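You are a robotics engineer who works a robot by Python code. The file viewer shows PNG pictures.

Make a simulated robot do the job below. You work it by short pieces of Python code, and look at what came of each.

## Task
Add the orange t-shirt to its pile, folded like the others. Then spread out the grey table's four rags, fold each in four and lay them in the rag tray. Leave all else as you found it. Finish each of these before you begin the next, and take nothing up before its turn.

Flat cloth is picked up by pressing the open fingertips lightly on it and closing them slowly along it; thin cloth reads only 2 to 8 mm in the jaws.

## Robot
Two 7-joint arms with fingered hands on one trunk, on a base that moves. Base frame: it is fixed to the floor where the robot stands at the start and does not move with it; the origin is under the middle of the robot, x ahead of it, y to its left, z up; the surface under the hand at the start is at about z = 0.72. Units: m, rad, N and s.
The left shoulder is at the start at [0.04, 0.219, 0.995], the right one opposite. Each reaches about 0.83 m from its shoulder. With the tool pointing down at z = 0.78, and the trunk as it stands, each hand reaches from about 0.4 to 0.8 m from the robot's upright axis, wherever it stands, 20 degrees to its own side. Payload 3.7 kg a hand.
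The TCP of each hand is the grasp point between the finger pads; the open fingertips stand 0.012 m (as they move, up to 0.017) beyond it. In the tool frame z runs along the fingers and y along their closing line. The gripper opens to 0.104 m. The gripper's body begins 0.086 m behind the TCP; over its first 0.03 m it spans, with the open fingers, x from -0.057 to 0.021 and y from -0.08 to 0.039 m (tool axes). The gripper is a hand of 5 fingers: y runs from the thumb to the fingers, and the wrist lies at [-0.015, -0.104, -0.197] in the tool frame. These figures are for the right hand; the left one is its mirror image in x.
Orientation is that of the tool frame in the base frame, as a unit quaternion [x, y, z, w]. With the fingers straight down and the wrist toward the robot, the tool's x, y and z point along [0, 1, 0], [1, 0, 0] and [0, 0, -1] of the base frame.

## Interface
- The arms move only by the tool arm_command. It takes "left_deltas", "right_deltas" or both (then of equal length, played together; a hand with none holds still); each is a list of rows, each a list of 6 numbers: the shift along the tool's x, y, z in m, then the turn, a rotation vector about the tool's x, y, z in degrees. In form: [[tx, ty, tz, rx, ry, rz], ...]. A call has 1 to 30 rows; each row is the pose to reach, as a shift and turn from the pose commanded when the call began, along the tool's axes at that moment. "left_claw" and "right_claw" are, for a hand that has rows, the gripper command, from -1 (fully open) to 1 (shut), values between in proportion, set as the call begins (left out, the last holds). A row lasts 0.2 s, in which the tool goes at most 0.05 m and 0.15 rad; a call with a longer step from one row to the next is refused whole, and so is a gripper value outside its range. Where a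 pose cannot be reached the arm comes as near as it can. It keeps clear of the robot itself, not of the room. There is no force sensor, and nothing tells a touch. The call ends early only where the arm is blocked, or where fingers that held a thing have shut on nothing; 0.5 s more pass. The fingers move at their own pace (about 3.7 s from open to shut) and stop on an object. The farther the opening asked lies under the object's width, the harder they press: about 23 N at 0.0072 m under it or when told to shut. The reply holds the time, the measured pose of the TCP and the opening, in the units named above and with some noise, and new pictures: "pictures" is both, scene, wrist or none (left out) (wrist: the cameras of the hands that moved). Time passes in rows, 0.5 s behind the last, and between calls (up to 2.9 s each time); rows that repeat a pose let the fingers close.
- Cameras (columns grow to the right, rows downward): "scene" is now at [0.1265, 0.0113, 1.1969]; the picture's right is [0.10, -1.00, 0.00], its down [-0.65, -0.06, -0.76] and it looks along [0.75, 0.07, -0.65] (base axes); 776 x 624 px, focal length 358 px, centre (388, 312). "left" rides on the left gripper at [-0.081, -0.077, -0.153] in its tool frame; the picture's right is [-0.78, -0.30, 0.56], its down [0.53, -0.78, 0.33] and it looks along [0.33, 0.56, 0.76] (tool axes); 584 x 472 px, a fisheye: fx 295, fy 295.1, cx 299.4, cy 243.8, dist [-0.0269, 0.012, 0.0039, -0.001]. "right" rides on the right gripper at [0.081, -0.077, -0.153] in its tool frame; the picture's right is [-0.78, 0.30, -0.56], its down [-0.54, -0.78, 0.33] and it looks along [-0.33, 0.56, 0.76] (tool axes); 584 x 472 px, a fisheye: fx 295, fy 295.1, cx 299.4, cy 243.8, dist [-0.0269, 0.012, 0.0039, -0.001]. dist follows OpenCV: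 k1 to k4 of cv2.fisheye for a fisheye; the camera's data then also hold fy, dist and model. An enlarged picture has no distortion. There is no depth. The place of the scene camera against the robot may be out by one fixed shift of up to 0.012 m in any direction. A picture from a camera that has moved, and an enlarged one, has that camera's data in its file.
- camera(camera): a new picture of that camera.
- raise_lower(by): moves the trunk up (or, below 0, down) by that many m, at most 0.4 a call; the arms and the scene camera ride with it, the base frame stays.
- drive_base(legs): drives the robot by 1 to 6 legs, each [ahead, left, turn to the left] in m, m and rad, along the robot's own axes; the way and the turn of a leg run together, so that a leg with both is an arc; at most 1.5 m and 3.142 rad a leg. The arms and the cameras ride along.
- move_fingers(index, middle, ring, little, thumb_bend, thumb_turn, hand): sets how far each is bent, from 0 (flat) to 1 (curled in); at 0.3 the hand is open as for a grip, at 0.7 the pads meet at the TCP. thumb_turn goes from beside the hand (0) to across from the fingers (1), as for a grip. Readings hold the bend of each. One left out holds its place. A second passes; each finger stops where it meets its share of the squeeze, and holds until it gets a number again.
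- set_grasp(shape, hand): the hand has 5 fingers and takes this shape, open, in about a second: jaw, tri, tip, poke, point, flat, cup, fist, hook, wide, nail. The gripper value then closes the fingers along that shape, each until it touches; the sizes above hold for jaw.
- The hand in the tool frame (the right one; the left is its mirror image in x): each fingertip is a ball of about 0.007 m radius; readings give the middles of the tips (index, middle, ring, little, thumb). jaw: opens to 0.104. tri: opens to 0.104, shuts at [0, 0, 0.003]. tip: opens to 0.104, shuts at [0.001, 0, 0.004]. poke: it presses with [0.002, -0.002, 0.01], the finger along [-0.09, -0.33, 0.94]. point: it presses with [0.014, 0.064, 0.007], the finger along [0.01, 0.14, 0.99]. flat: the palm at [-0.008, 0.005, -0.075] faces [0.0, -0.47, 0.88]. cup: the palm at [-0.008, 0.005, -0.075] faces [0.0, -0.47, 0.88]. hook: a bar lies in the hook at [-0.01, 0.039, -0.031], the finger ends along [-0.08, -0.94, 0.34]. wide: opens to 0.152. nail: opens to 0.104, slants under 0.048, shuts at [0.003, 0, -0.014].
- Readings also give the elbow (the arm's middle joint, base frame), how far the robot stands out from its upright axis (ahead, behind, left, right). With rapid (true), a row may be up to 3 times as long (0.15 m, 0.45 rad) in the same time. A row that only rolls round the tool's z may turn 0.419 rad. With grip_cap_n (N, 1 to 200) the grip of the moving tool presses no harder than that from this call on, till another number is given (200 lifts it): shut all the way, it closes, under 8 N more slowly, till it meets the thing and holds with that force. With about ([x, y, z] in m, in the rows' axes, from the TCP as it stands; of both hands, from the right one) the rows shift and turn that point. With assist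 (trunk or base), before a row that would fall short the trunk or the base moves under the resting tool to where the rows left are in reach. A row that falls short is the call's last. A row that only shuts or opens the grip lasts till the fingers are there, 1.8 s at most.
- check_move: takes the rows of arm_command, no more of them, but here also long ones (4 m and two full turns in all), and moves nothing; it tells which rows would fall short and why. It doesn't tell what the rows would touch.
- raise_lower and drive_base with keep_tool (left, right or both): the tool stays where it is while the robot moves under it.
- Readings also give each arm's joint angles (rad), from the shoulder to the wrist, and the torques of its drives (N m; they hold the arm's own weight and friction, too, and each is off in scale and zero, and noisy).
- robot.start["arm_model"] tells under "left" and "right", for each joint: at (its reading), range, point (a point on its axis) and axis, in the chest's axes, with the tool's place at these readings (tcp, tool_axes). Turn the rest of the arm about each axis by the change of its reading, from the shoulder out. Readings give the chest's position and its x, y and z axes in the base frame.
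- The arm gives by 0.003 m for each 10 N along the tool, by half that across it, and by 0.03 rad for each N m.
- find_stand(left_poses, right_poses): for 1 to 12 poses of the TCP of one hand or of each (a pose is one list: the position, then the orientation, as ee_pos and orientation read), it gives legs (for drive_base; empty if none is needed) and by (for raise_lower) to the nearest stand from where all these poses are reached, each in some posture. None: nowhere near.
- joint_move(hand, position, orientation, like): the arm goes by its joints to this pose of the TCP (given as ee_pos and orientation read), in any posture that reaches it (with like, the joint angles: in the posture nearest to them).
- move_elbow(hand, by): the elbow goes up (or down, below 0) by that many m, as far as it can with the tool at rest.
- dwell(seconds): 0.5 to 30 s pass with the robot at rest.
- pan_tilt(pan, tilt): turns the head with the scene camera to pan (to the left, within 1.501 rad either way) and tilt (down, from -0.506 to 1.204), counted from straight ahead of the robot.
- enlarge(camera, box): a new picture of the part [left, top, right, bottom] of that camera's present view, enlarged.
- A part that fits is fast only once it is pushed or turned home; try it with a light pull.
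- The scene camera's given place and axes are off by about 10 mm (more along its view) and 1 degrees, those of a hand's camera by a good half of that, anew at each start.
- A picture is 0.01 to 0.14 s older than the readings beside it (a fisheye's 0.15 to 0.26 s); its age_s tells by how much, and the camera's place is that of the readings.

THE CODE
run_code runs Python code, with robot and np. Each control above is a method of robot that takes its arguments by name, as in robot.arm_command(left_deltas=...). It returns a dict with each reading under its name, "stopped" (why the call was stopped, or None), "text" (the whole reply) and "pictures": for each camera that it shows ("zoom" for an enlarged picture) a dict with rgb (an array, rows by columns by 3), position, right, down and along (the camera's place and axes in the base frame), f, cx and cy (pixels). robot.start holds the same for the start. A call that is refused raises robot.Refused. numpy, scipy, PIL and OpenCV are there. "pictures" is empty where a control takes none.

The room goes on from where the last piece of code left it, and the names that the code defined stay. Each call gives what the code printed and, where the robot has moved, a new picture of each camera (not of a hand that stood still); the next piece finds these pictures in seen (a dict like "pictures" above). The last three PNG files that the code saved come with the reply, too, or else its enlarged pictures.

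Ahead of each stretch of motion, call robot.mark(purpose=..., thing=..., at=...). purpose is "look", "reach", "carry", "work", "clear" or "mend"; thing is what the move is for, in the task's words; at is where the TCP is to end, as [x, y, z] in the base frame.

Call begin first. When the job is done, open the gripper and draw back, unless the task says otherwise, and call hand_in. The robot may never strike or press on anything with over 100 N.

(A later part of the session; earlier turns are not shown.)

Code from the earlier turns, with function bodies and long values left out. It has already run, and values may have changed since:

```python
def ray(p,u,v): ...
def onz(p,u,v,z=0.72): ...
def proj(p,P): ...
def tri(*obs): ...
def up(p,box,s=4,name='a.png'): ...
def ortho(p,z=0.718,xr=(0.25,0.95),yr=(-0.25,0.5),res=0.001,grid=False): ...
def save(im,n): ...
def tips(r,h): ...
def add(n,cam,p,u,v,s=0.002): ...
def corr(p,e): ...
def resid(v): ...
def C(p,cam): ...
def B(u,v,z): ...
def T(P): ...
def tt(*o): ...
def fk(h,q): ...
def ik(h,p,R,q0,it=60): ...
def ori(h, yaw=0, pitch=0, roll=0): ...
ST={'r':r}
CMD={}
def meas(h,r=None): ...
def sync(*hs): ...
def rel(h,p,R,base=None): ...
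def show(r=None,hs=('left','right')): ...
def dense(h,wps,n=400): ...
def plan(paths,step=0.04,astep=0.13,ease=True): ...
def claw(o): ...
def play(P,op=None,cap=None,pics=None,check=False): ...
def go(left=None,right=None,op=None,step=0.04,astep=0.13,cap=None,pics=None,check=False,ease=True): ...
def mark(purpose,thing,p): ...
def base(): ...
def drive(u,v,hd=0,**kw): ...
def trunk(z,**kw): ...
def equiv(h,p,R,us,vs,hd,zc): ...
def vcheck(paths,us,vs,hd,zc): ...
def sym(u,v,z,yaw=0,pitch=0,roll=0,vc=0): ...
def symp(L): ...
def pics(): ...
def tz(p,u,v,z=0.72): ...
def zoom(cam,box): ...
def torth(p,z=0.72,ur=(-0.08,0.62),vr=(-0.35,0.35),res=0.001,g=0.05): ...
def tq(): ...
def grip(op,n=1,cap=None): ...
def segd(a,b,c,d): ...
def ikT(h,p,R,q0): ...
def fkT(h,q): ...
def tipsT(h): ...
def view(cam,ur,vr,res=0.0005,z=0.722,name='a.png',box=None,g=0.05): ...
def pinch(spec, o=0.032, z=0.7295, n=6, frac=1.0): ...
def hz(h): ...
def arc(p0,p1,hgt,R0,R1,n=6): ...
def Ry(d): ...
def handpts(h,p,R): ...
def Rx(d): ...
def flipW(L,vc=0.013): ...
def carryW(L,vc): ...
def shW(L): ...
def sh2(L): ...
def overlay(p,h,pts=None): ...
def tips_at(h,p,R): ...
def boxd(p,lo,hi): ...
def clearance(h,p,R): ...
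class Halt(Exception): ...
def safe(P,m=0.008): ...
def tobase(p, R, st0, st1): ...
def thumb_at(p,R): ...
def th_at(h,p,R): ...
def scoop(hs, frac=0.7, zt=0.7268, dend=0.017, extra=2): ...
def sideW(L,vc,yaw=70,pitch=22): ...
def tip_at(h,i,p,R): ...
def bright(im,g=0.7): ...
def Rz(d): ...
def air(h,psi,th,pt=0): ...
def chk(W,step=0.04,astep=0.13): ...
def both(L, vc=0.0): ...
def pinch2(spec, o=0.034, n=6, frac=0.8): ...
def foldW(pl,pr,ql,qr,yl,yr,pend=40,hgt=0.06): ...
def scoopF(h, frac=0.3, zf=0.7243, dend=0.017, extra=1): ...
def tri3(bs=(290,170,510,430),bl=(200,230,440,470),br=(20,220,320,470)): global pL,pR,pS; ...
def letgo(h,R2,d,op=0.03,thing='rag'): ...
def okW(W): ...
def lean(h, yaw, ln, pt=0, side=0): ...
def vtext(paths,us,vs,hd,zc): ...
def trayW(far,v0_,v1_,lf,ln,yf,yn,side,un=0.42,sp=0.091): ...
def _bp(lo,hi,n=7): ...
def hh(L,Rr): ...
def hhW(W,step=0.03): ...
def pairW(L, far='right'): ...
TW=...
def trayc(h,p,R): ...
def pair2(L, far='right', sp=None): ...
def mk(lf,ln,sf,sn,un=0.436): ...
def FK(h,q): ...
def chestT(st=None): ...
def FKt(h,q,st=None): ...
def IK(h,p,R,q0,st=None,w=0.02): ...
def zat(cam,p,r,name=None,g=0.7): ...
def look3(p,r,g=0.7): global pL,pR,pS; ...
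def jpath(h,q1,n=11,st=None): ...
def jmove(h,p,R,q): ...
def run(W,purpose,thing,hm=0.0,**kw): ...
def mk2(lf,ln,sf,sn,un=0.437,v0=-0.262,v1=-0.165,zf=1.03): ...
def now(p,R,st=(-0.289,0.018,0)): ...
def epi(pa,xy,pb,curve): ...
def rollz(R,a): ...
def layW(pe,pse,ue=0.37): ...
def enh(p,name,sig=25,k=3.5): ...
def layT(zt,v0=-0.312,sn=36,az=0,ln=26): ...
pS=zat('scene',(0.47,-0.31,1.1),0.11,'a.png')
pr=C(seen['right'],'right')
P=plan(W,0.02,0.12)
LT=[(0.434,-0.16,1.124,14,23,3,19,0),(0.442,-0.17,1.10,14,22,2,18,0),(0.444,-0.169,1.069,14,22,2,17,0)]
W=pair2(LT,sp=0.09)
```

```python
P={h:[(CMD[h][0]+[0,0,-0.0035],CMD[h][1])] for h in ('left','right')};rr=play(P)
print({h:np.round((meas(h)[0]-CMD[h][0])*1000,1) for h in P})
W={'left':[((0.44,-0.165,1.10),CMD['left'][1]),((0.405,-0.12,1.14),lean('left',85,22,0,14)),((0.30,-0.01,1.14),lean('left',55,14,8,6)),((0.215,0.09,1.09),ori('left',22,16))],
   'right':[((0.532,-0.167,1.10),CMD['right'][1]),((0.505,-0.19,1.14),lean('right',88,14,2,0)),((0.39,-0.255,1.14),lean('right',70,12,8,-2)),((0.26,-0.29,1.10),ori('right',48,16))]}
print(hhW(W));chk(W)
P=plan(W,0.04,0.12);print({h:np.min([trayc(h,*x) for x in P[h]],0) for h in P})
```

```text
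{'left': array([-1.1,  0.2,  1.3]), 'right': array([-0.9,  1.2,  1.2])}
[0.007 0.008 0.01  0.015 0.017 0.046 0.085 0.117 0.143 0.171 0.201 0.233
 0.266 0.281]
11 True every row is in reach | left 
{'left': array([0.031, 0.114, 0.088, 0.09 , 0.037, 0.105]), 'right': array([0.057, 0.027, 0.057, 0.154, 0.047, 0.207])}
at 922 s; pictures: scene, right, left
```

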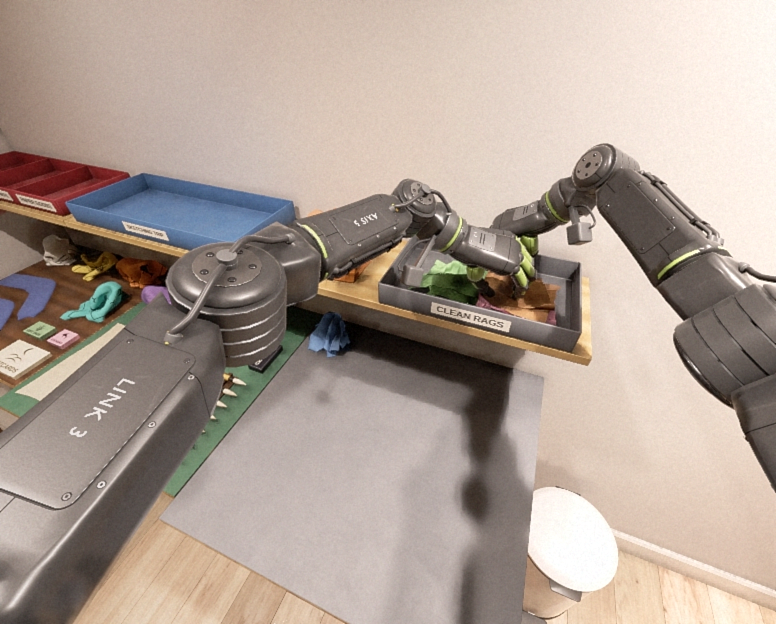

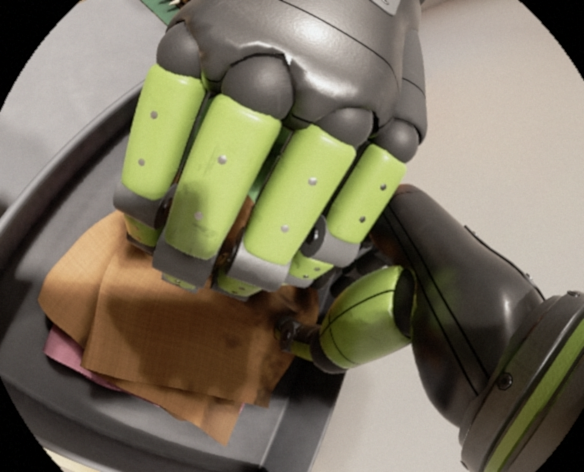

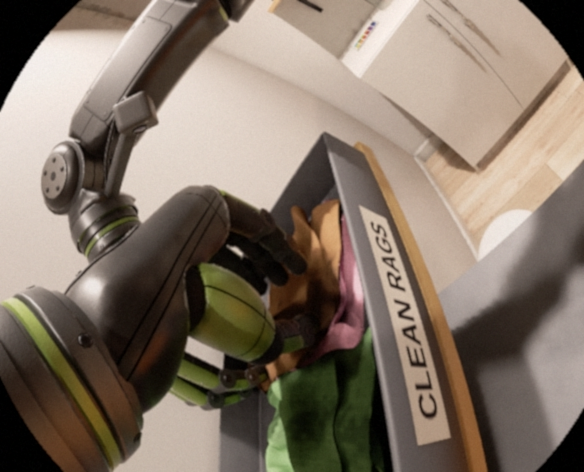

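```python
rr=run(W,'clear','brown rag',step=0.04,hm=0.003)
print(rr['left_joint angles'],rr['right_joint angles'])
pS=zat('scene',(0.49,-0.13,1.05),0.16,'a.png',0.9)
pL=zat('left',(0.48,-0.09,1.05),0.1,'b.png',0.9);pR=zat('right',(0.48,-0.13,1.05),0.13,'c.png',0.9)
```

```text
[0.616, 0.342, -0.005, 2.119, -2.243, 1.766, 3.009] [1.117, 1.422, -0.948, 2.429, 1.192, -0.918, 0.592]
at 927 s; pictures: scene, right, left, a.png, b.png, c.png
```

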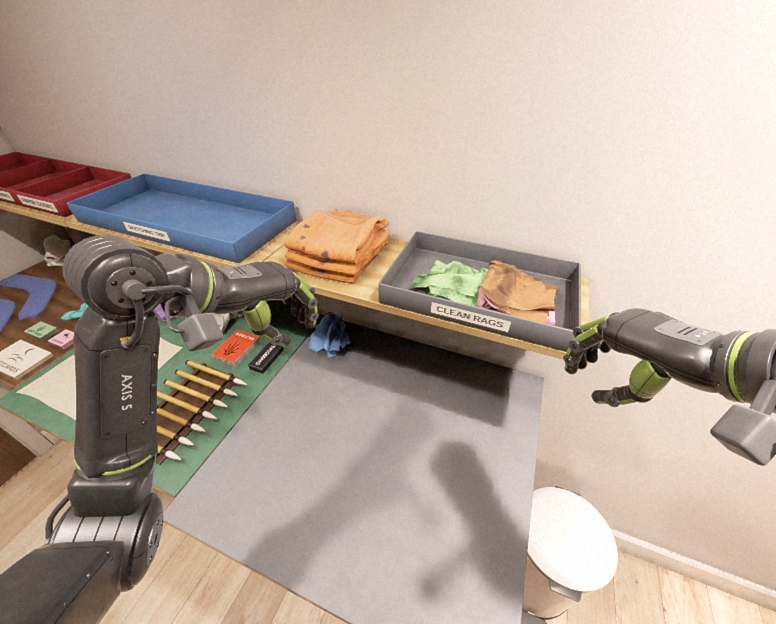

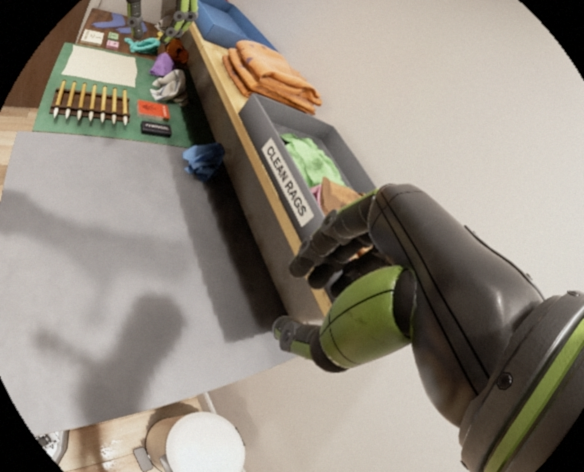

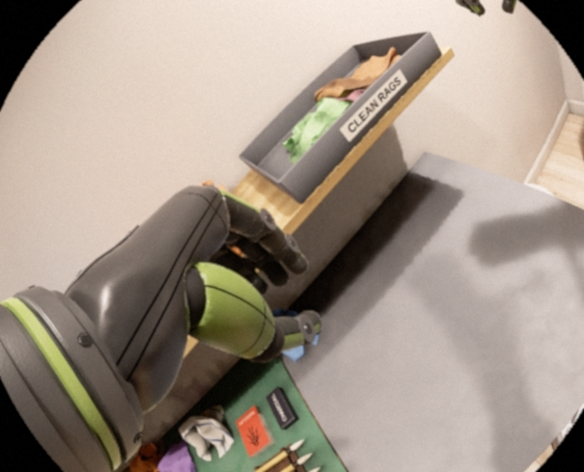

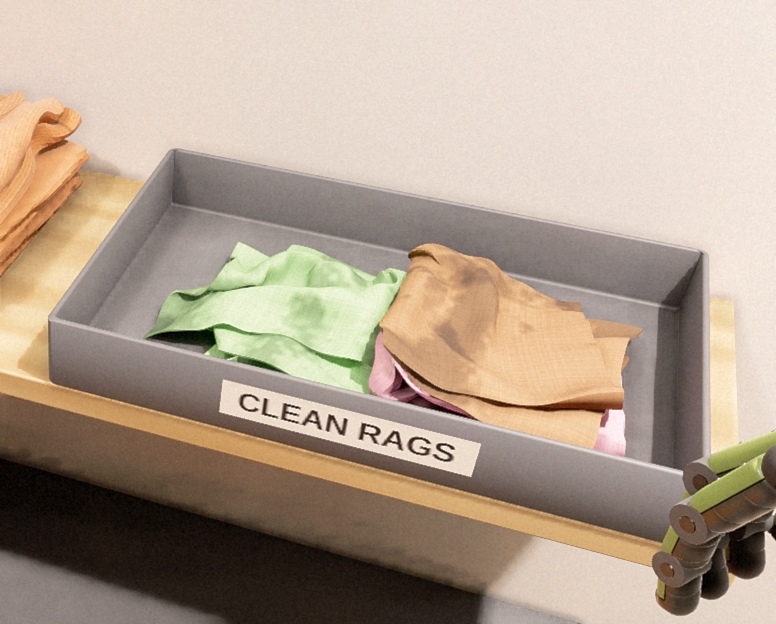

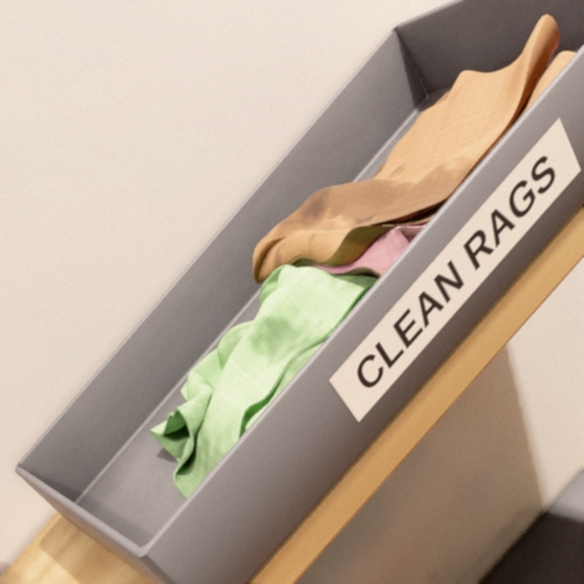

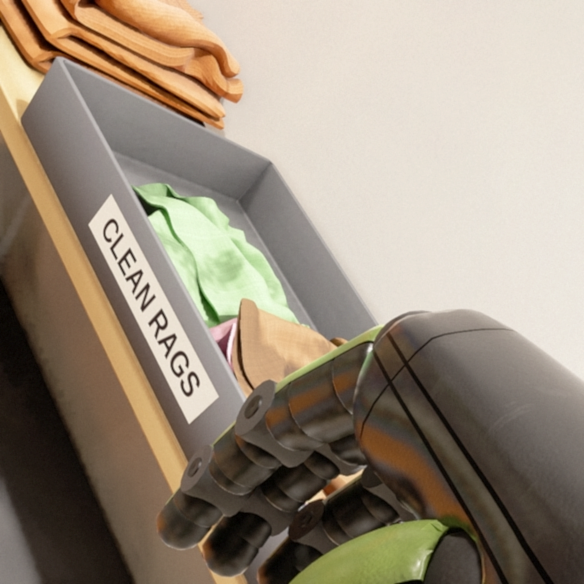

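```python
pS=zat('scene',(0.48,-0.075,1.045),0.075,'a.png',1.6)
pL=zat('left',(0.48,-0.075,1.045),0.075,'b.png',1.6);pR=zat('right',(0.48,-0.075,1.045),0.075,'c.png',1.6)
```

```text
at 927 s; pictures: a.png, b.png, c.png
```

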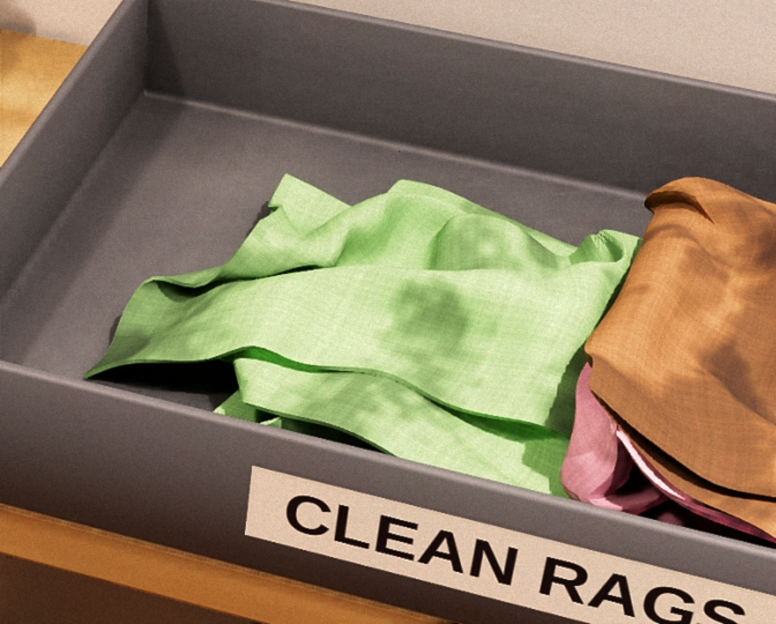

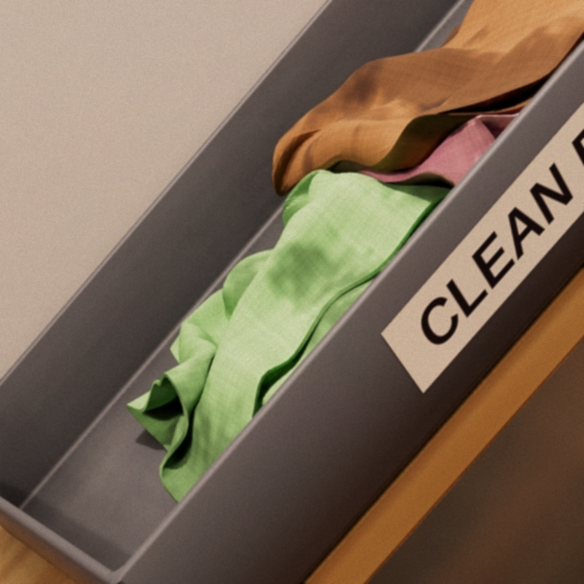

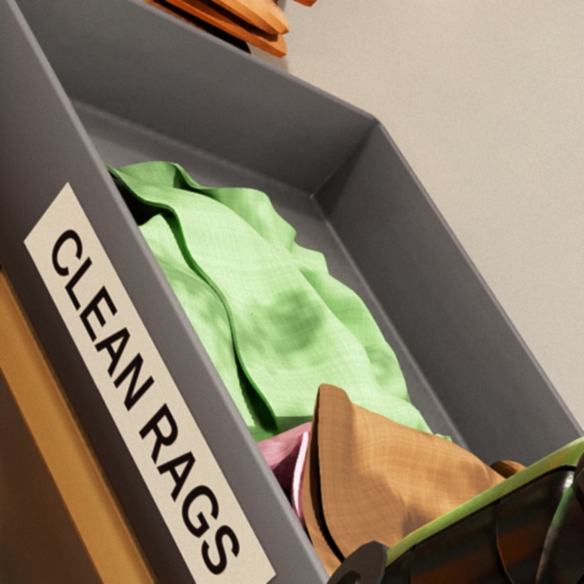

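```python
print('tip',tt((pS,84,376),(pL,179,502),(pR,108,168)),tt((pS,84,376),(pR,108,168)))
print('bend',tt((pS,148,280),(pL,160,466),(pR,178,164)),tt((pS,148,280),(pR,178,164)))
cR=[(108,168),(130,188),(170,208),(180,235),(215,285),(235,340),(272,425)]
for xy in [(130,365),(190,361),(235,350),(300,366),(380,372),(470,412),(555,430)]: print(xy,epi(pS,xy,pR,cR)[:2])
print('far corner',tt((pS,286,174),(pL,127,405)),'2nd layer',tt((pS,233,360),(pR,165,212)),tt((pS,241,403),(pR,140,228)))
```

```text
tip (array([ 0.4449, -0.0034,  1.0365]), array([0.0084, 0.0102, 0.005 ])) (array([0.4521, 0.0022, 1.0254]), array([0.0035, 0.0035]))
bend (array([ 0.4675, -0.0096,  1.0476]), array([0.0011, 0.0032, 0.0029])) (array([ 0.4708, -0.0072,  1.0436]), array([0.0008, 0.0008]))
(130, 365) (array([ 0.4433, -0.0122,  1.0354]), np.float64(0.0))
(190, 361) (array([ 0.4431, -0.029 ,  1.0416]), np.float64(0.0))
(235, 350) (array([ 0.4574, -0.0375,  1.038 ]), np.float64(0.0))
(300, 366) (array([ 0.4508, -0.0572,  1.0427]), np.float64(0.0001))
(380, 372) (array([ 0.4981, -0.0706,  1.0119]), np.float64(0.0))
(470, 412) (array([ 0.4656, -0.1017,  1.0297]), np.float64(0.0001))
(555, 430) (array([ 0.4401, -0.126 ,  1.0465]), np.float64(0.0025))
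far corner (array([ 0.5348, -0.0281,  1.0479]), array([0.001, 0.001])) 2nd layer (array([ 0.4421, -0.0409,  1.0459]), array([0.0001, 0.0001])) (array([ 0.4306, -0.0471,  1.0418]), array([0.0002, 0.0002]))
at 927 s; pictures: none, as the robot has not moved
```

```python
RG=lean('right',100,4,1.2)
W={'right':[((0.34,-0.19,1.135),lean('right',72,8,8)),((0.435,-0.04,1.125),lean('right',96,5,2)),((0.449,-0.014,1.075),RG),((0.449,-0.014,1.042),RG)]}
chk(W);P=plan(W,0.04,0.12);print(np.min([trayc('right',*x) for x in P['right']],0))
```

```text
11 True right hand would fall short: row 9, 10, 11 (row 9: the arm is stretched; short by 0.005 m and 0.0 rad; no clear posture reaches the last pose from here; it does with the base 0.1 m ahead and 0.0 to the left; it does with the tool turned by [0.401, -0.349, 0.017] rad about the base axes; with assist the robot looks for a place from which the rows are in reach) | right 
[0.031 0.09  0.08  0.002 0.007 0.048]
at 927 s; pictures: scene
```

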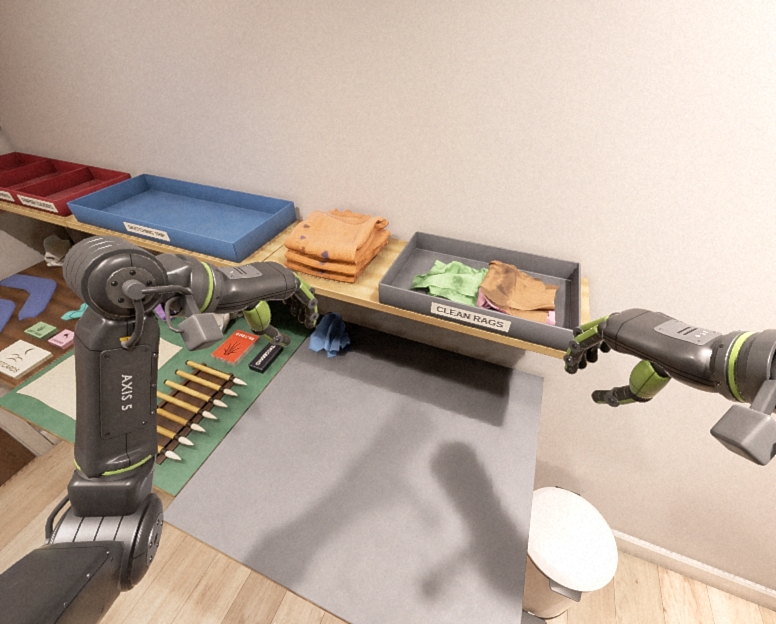

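```python
pH=np.array([0.31,0.06,1.14]);RH=ori('left',38,10)
for q0 in ([1.0,0.85,-0.7,1.9,0.9,-1.4,0.6],[1.6,0.9,-1.5,1.9,0.9,-0.9,1.0],[0.7,0.6,-0.2,1.9,0.9,-1.7,0.0]):
    q,e=IK('left',pH,RH,np.array(q0));print(np.round(q,2),round(e,4))
    for o in jpath('left',q,9): print('  ',o)
```

```text
[ 1.19  0.54 -0.65  1.55  1.34 -1.44 -0.21] 0.0006
   (array([0.212, 0.089, 1.092]), np.float64(0.164), 0.28, array([-0.07,  0.16,  1.  ]))
   (array([0.237, 0.005, 1.177]), np.float64(0.212), 0.195, array([-0.06,  0.17,  1.01]))
   (array([ 0.231, -0.04 ,  1.286]), np.float64(0.28), 0.203, array([-0.05,  0.18,  1.03]))
   (array([ 0.236, -0.02 ,  1.388]), np.float64(0.281), 0.256, array([-0.04,  0.19,  1.05]))
   (array([0.282, 0.042, 1.439]), np.float64(0.272), 0.304, array([-0.03,  0.2 ,  1.07]))
   (array([0.356, 0.098, 1.411]), np.float64(0.266), 0.298, array([-0.02,  0.21,  1.09]))
   (array([0.406, 0.113, 1.319]), np.float64(0.206), 0.29, array([-0.02,  0.22,  1.1 ]))
   (array([0.391, 0.09 , 1.21 ]), np.float64(0.191), 0.281, array([-0.02,  0.22,  1.12]))
   (array([0.31, 0.06, 1.14]), np.float64(0.129), 0.247, array([-0.01,  0.23,  1.14]))
[ 1.51  0.73 -1.2   1.55  1.66 -1.09 -0.19] 0.0011
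   (array([0.212, 0.089, 1.092]), np.float64(0.164), 0.28, array([-0.07,  0.16,  1.  ]))
   (array([ 0.226, -0.012,  1.169]), np.float64(0.209), 0.176, array([-0.05,  0.18,  1.02]))
   (array([ 0.207, -0.079,  1.261]), np.float64(0.278), 0.16, array([-0.04,  0.2 ,  1.05]))
   (array([ 0.205, -0.091,  1.354]), np.float64(0.274), 0.192, array([-0.03,  0.21,  1.08]))
   (array([ 0.255, -0.062,  1.412]), np.float64(0.264), 0.224, array([-0.03,  0.23,  1.11]))
   (array([ 0.337, -0.018,  1.401]), np.float64(0.257), 0.262, array([-0.03,  0.24,  1.14]))
   (array([0.395, 0.021, 1.319]), np.float64(0.216), 0.259, array([-0.03,  0.25,  1.17]))
   (array([0.386, 0.047, 1.213]), np.float64(0.193), 0.266, array([-0.03,  0.26,  1.2 ]))
   (array([0.31, 0.06, 1.14]), np.float64(0.129), 0.247, array([-0.04,  0.27,  1.22]))
[ 1.06  0.31 -0.31  1.55  1.07 -1.69 -0.31] 0.0003
   (array([0.212, 0.089, 1.092]), np.float64(0.164), 0.28, array([-0.07,  0.16,  1.  ]))
   (array([0.246, 0.014, 1.187]), np.float64(0.215), 0.208, array([-0.06,  0.17,  1.01]))
   (array([ 0.245, -0.013,  1.309]), np.float64(0.285), 0.24, array([-0.05,  0.17,  1.02]))
   (array([0.249, 0.032, 1.412]), np.float64(0.285), 0.309, array([-0.03,  0.17,  1.03]))
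   (array([0.289, 0.118, 1.45 ]), np.float64(0.277), 0.316, array([-0.02,  0.17,  1.04]))
   (array([0.357, 0.179, 1.404]), np.float64(0.264), 0.322, array([-0.01,  0.17,  1.06]))
   (array([0.405, 0.175, 1.302]), np.float64(0.205), 0.31, array([-0.  ,  0.17,  1.07]))
   (array([0.389, 0.117, 1.2  ]), np.float64(0.181), 0.288, array([0.01, 0.17, 1.08]))
   (array([0.31, 0.06, 1.14]), np.float64(0.129), 0.247, array([0.01, 0.17, 1.1 ]))
at 927 s; pictures: none, as the robot has not moved
```

```python
q00=np.array(ST['r']['left_joint angles']);res=[]
for pH in ([0.31,0.06,1.14],[0.36,0.03,1.16],[0.42,0.0,1.16],[0.3,0.0,1.18]):
  for yaw,pt in ((38,10),(50,5),(50,25),(65,10),(65,30),(50,45)):
    for q3 in (-1.2,-1.8,-2.3):
      for q5 in (0.2,1.2):
        RH=ori('left',yaw,pt);q,e=IK('left',np.array(pH),RH,np.array([1.9,0.6,q3,1.4,q5,-0.5,1.0]))
        if e>0.005 or q[5]>0.05: continue
        p0=FKt('left',q00)[0];d=np.array(pH)-p0;dev=0
        for t in np.linspace(0,1,13):
            p=FKt('left',q00+(q-q00)*t)[0];s=np.clip((p-p0)@d/(d@d),0,1);dev=max(dev,np.linalg.norm(p-p0-s*d))
        res.append((round(dev,3),pH,yaw,pt,np.round(q,2)))
res.sort(key=lambda x:x[0])
for r in res[:12]: print(r)
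```

```text
(np.float64(0.229), [0.42, 0.0, 1.16], 65, 30, array([ 1.54,  0.21, -1.13,  0.53,  2.26, -1.29, -1.23]))
(np.float64(0.235), [0.42, 0.0, 1.16], 65, 30, array([ 1.5 ,  0.19, -0.96,  0.53,  2.09, -1.33, -1.2 ]))
(np.float64(0.242), [0.3, 0.0, 1.18], 50, 45, array([ 1.03,  0.74, -0.74,  1.72,  1.9 , -0.75, -0.6 ]))
(np.float64(0.245), [0.3, 0.0, 1.18], 50, 45, array([ 1.13,  0.8 , -0.9 ,  1.72,  2.02, -0.66, -0.66]))
(np.float64(0.246), [0.36, 0.03, 1.16], 65, 30, array([ 1.39,  0.48, -0.98,  1.01,  2.13, -1.25, -1.03]))
(np.float64(0.246), [0.3, 0.0, 1.18], 65, 30, array([ 1.46,  0.69, -1.17,  1.42,  2.26, -1.03, -0.87]))
(np.float64(0.247), [0.36, 0.03, 1.16], 65, 30, array([ 1.46,  0.51, -1.14,  1.01,  2.28, -1.19, -1.08]))
(np.float64(0.247), [0.3, 0.0, 1.18], 65, 30, array([ 1.37,  0.66, -1.01,  1.42,  2.14, -1.1 , -0.81]))
(np.float64(0.249), [0.42, 0.0, 1.16], 65, 30, array([ 1.46,  0.16, -0.74,  0.53,  1.88, -1.38, -1.18]))
(np.float64(0.249), [0.3, 0.0, 1.18], 50, 45, array([ 1.21,  0.84, -1.01,  1.72,  2.12, -0.6 , -0.72]))
(np.float64(0.252), [0.36, 0.03, 1.16], 65, 30, array([ 1.32,  0.42, -0.78,  1.01,  1.96, -1.33, -0.99]))
(np.float64(0.252), [0.3, 0.0, 1.18], 65, 30, array([ 1.27,  0.59, -0.82,  1.42,  1.99, -1.2 , -0.75]))
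at 927 s; pictures: none, as the robot has not moved
```

```python
RG=lean('left',55,3,1.2)
g=np.array([0.4545,-0.0145])
W={'left':[((0.31,0.045,1.135),ori('left',42,12)),((0.42,0.0,1.13),lean('left',54,4,4)),((g[0],g[1],1.075),RG),((g[0],g[1],1.041),RG)]}
chk(W);P=plan(W,0.04,0.12);print(np.min([trayc('left',*x) for x in P['left']],0),trayc('left',*P['left'][-1]))
print(TW)
```

```text
9 True left hand would fall short: row 8, 9 (row 8: the arm is stretched; short by 0.019 m and 0.017 rad; no clear posture reaches the last pose from here; it does with the base 0.1 m ahead and 0.0 to the left; it does with the tool turned by [0.262, -0.454, 0.035] rad about the base axes; with assist the robot looks for a place from which the rows are in reach) | left 
[0.012 0.066 0.223 0.007 0.005 0.021] [0.012 0.066 0.223 0.007 0.005 0.021]
[((0.385, -0.292, 1.02), (0.391, 0.039, 1.071)), ((0.588, -0.292, 1.02), (0.594, 0.039, 1.071)), ((0.385, -0.292, 1.02), (0.594, -0.286, 1.071)), ((0.385, 0.033, 1.02), (0.594, 0.039, 1.071)), ((0.383, -0.325, 1.005), (0.65, 1.0, 1.03)), ((0.4, 0.09, 1.02), (0.61, 0.27, 1.105))]
at 927 s; pictures: scene
```

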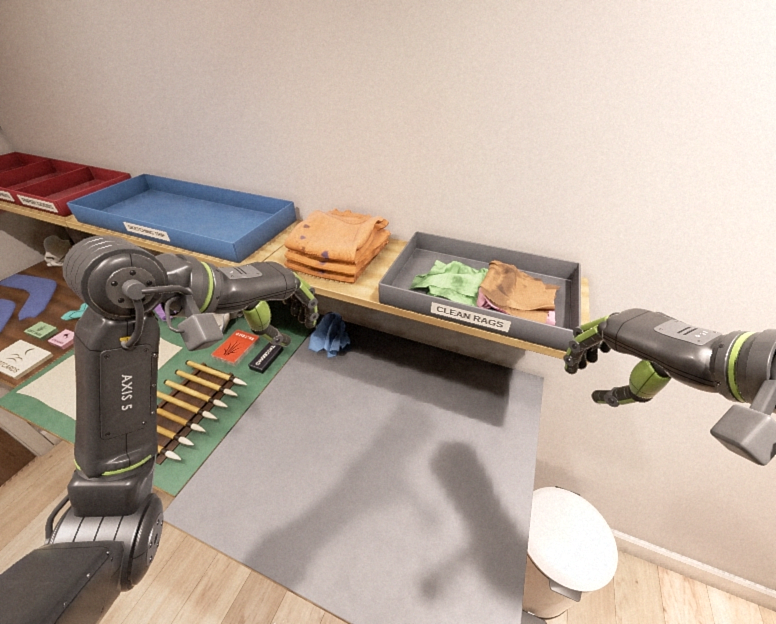

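```python
mark('mend','green rag',(0.29,0.07,1.09))
rr=drive(-0.195,-0.10,0)
print(CMD['left'][0],CMD['right'][0])
W={'left':[((0.335,0.045,1.14),ori('left',48,12)),((0.425,0.002,1.13),lean('left',55,4,4)),((g[0],g[1],1.075),RG),((g[0],g[1],1.041),RG)]}
chk(W);P=plan(W,0.04,0.12);print(np.min([trayc('left',*x) for x in P['left']],0))
pS=zat('scene',(0.47,-0.04,1.04),0.075,'a.png',1.4)
```

```text
base [-0.196 -0.101 -0.001] None
[0.2829 0.0664 1.0901] [ 0.2082 -0.3085  1.1008]
8 True every row is in reach | left 
[0.012 0.066 0.223 0.007 0.005 0.021]
at 929 s; pictures: scene, right, left, a.png
```

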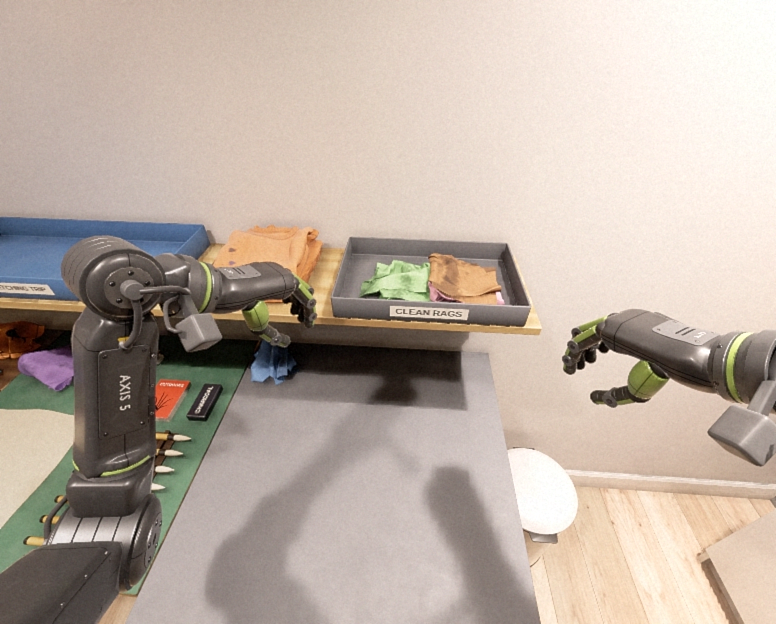

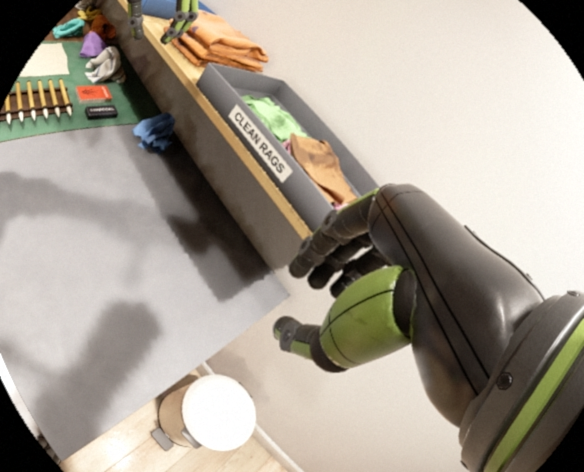

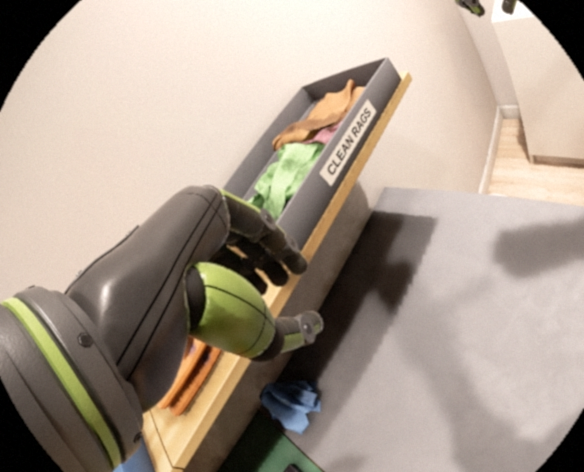

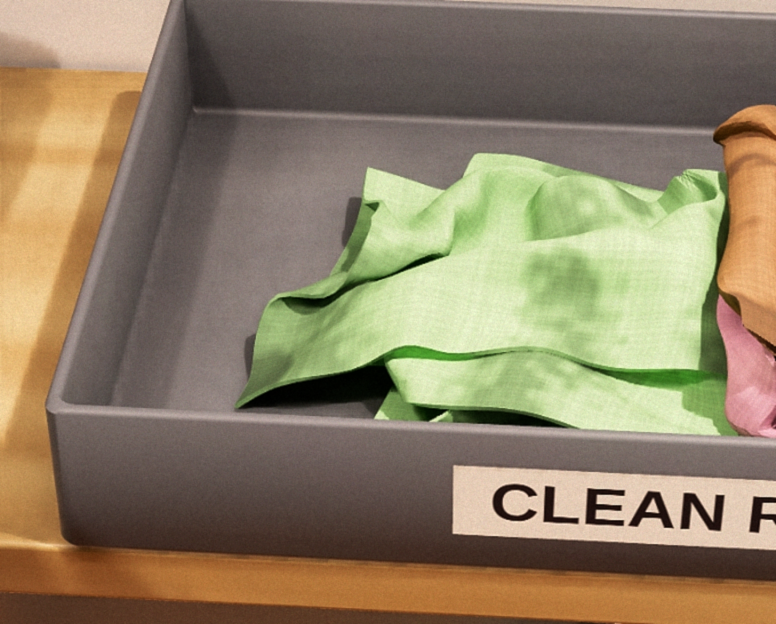

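```python
W={'left':[((0.335,0.045,1.14),ori('left',48,12)),((0.425,0.002,1.13),lean('left',55,4,4)),((g[0],g[1]-0.003,1.078),RG)]}
rr=run(W,'reach','green rag',op={'left':0.034})
print(tipsT('left'),rr['left_joint angles'])
look3((0.455,-0.02,1.045),0.06,1.2)
```

```text
[[ 0.4633 -0.0408  1.0749]
 [ 0.4775 -0.0317  1.0745]
 [ 0.4906 -0.0224  1.0791]
 [ 0.5036 -0.0153  1.093 ]
 [ 0.4401  0.0018  1.0723]] [1.192, 0.143, -0.419, 1.044, -2.26, 1.52, 2.599]
at 931 s; pictures: scene, left, a.png, b.png, c.png
```

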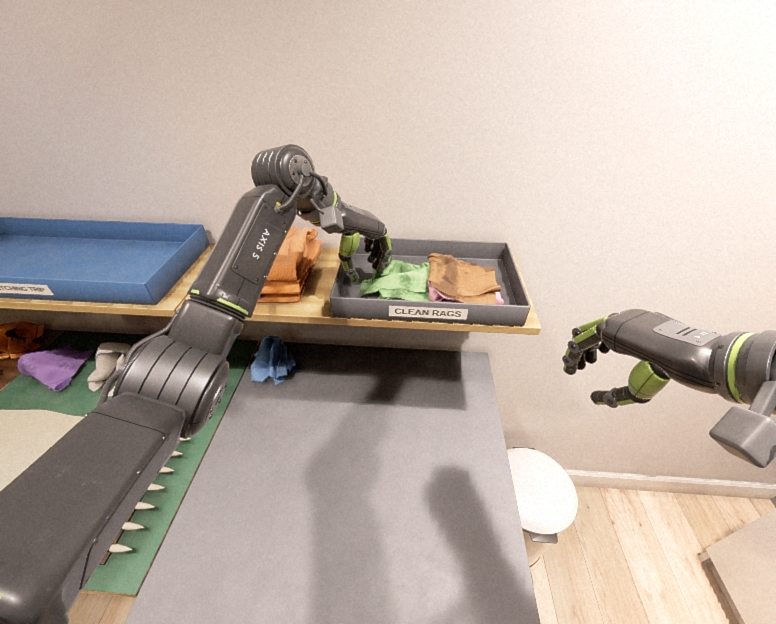

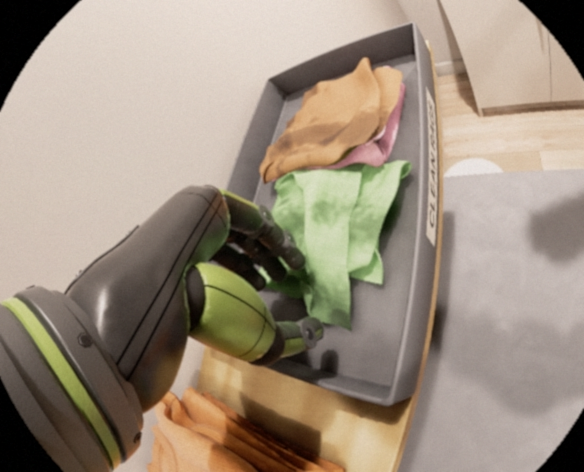

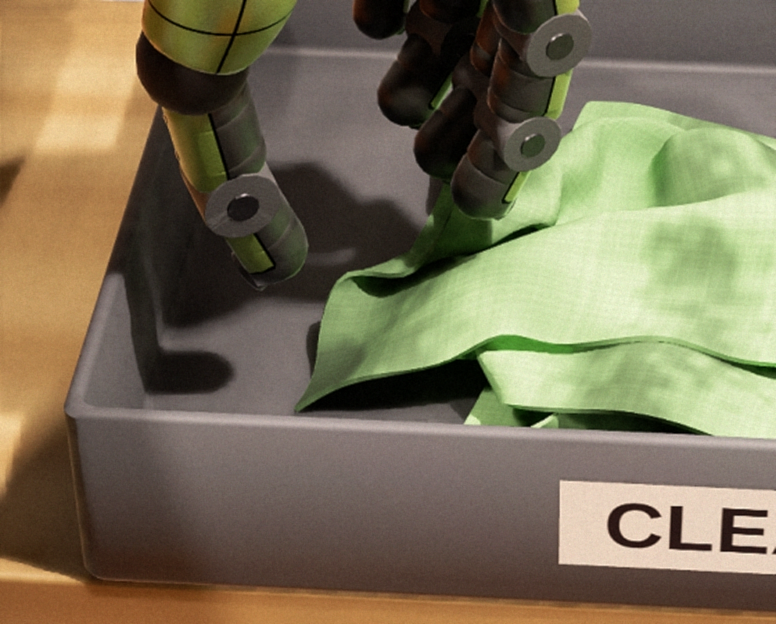

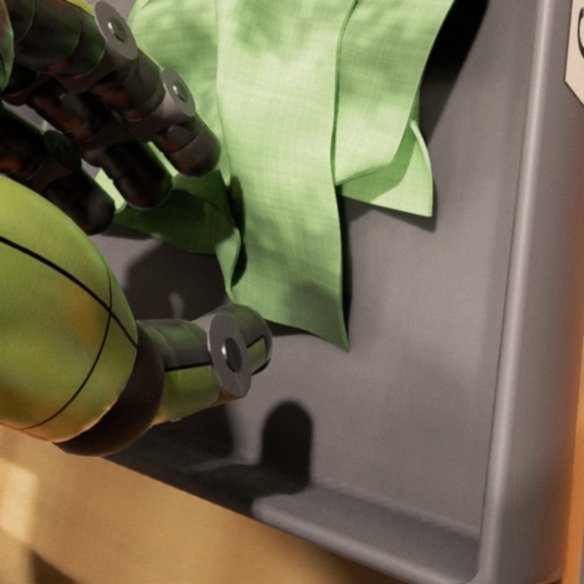

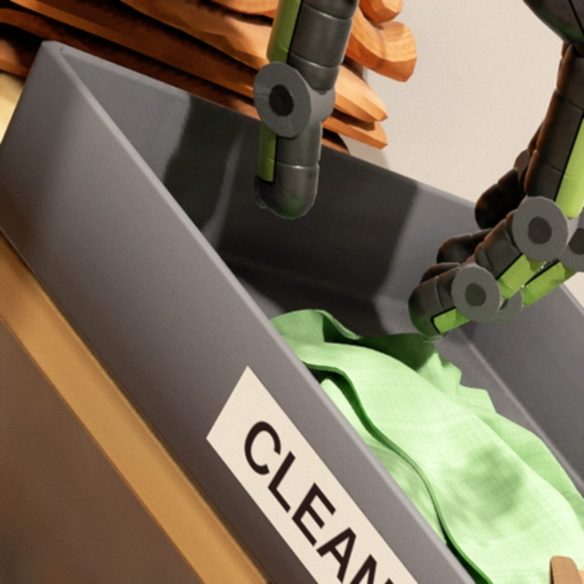

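```python
print('tip',tt((pS,297,412),(pL,349,350)),'bend',tt((pS,343,273),(pL,228,293),(pR,322,310)),'2nd',tt((pS,477,352),(pL,335,183)),'3rd',tt((pS,463,424),(pL,432,215)))
cL=[(349,350),(343,290),(340,215),(334,170),(336,100),(340,30)]
for xy in [(340,385),(400,371),(450,359),(500,337),(560,343)]: print(xy,epi(pS,xy,pL,cL)[:2])
cL2=[(233,280),(240,240),(230,200),(222,150),(218,80),(218,10)]
for xy in [(400,290),(450,264),(520,238),(600,214)]: print('pleat',xy,epi(pS,xy,pL,cL2)[:2])
print('thumb',tt((pS,275,250),(pL,243,340),(pR,287,188)))
for yaw in (55,70,80,90):
    for pt in (1,-4): print(yaw,pt,trayc('left',(0.448,-0.02,1.041),lean('left',yaw,3,pt)))
```

```text
tip (array([ 0.4361, -0.0013,  1.0319]), array([0.0007, 0.0007])) bend (array([ 0.4684, -0.0085,  1.045 ]), array([0.0016, 0.0013, 0.0014])) 2nd (array([ 0.4379, -0.0411,  1.0496]), array([0.0007, 0.0007])) 3rd (array([ 0.4133, -0.0379,  1.0474]), array([0.002, 0.002]))
(340, 385) (array([ 0.4341, -0.0108,  1.0413]), np.float64(0.0))
(400, 371) (array([ 0.4359, -0.0237,  1.0444]), np.float64(0.0002))
(450, 359) (array([ 0.4368, -0.0347,  1.0477]), np.float64(0.0))
(500, 337) (array([ 0.4371, -0.0455,  1.0539]), np.float64(0.0002))
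(560, 343) (array([ 0.441 , -0.0585,  1.0504]), np.float64(0.0002))
pleat (400, 290) (array([ 0.472 , -0.0197,  1.0398]), np.float64(0.0001))
pleat (450, 264) (array([ 0.469 , -0.0317,  1.0498]), np.float64(0.0001))
pleat (520, 238) (array([ 0.4732, -0.047 ,  1.0548]), np.float64(0.0002))
pleat (600, 214) (array([ 0.4741, -0.065 ,  1.0618]), np.float64(0.0001))
thumb (array([0.4425, 0.0022, 1.0701]), array([0.0008, 0.0008, 0.0004]))
55 1 [0.007 0.072 0.217 0.007 0.005 0.024]
55 -4 [0.013 0.07  0.215 0.013 0.005 0.033]
70 1 [0.017 0.077 0.216 0.007 0.005 0.028]
70 -4 [0.02  0.076 0.213 0.013 0.005 0.037]
80 1 [0.026 0.082 0.216 0.007 0.005 0.033]
80 -4 [0.028 0.082 0.213 0.012 0.004 0.043]
90 1 [0.036 0.09  0.219 0.008 0.006 0.038]
90 -4 [0.036 0.089 0.215 0.013 0.004 0.048]
at 931 s; pictures: none, as the robot has not moved
```

```python
RG=lean('left',74,2,-2.5);g=np.array([0.4485,-0.0165])
W={'left':[((g[0],g[1],1.062),lean('left',72,2,-2.5)),((g[0],g[1],1.0405),RG)]}
chk(W);P=plan(W,0.012,0.1);print(np.min([trayc('left',*x) for x in P['left']],0))
rr=run(W,'reach','green rag',op={'left':0.027},step=0.012,astep=0.1)
print(np.round((meas('left')[0]-CMD['left'][0])*1000,1));print(tipsT('left'),rr['left_joint angles'])
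look3((0.455,-0.02,1.045),0.05,1.2)
```

```text
3 True every row is in reach | left 
[0.023 0.077 0.217 0.011 0.005 0.033]
[ 0.3 -2.   6.4]
[[ 0.4489 -0.0383  1.0432]
 [ 0.4653 -0.0338  1.0437]
 [ 0.4817 -0.0317  1.0474]
 [ 0.4962 -0.0287  1.0597]
 [ 0.4422  0.0018  1.0443]] [1.285, 0.096, -0.459, 0.738, -2.128, 1.567, 2.182]
at 932 s; pictures: scene, left, a.png, b.png, c.png
```

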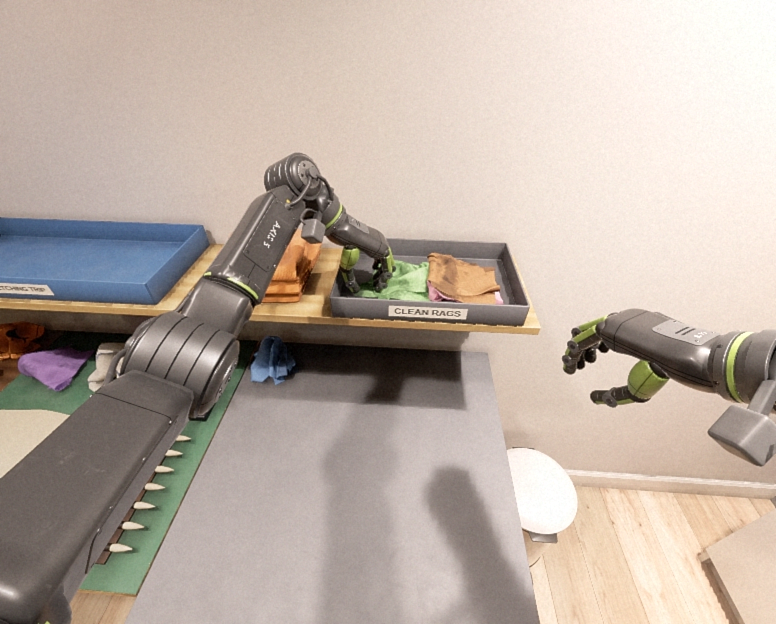

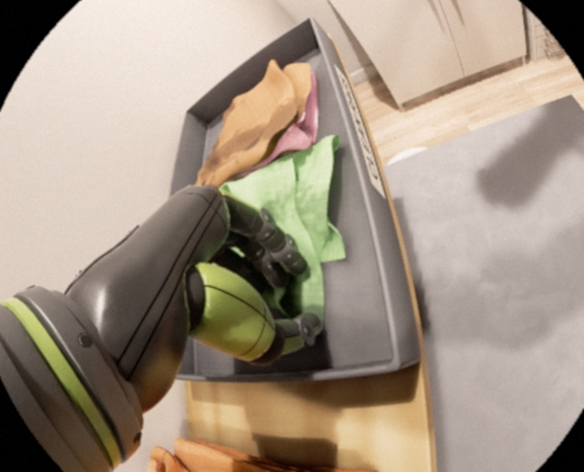

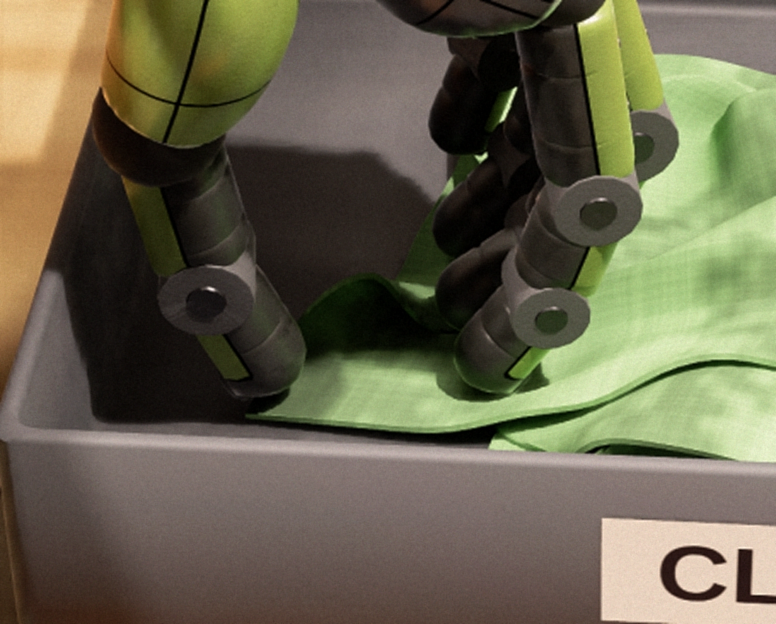

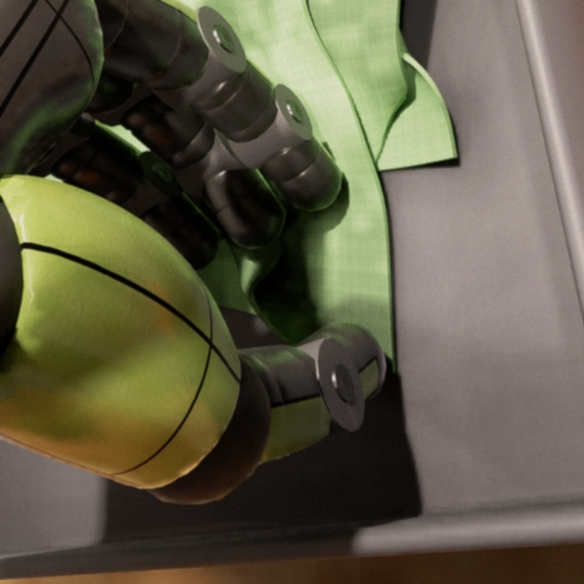

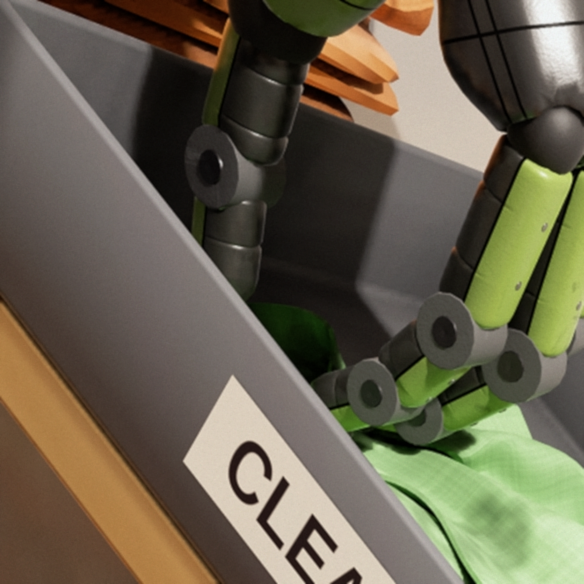

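```python
RG=lean('left',74,2,-0.5)
P={'left':[(np.r_[g,z],RG) for z in (1.0445,1.0447,1.0447,1.0445,1.0442,1.044,1.044)]}
rr=play(P,{'left':0},cap=12)
print(np.round((meas('left')[0]-CMD['left'][0])*1000,1));print(np.array(rr['left_fingertips'])[[0,1,4]],rr['left_opening'])
look3((0.455,-0.02,1.045),0.05,1.2)
```

```text
[ 0.8 -1.7  2.8]
[[-0.0057  0.0027  0.004 ]
 [ 0.011   0.0009  0.0037]
 [ 0.001  -0.006   0.0044]] 0.0
at 934 s; pictures: scene, left, a.png, b.png, c.png
```

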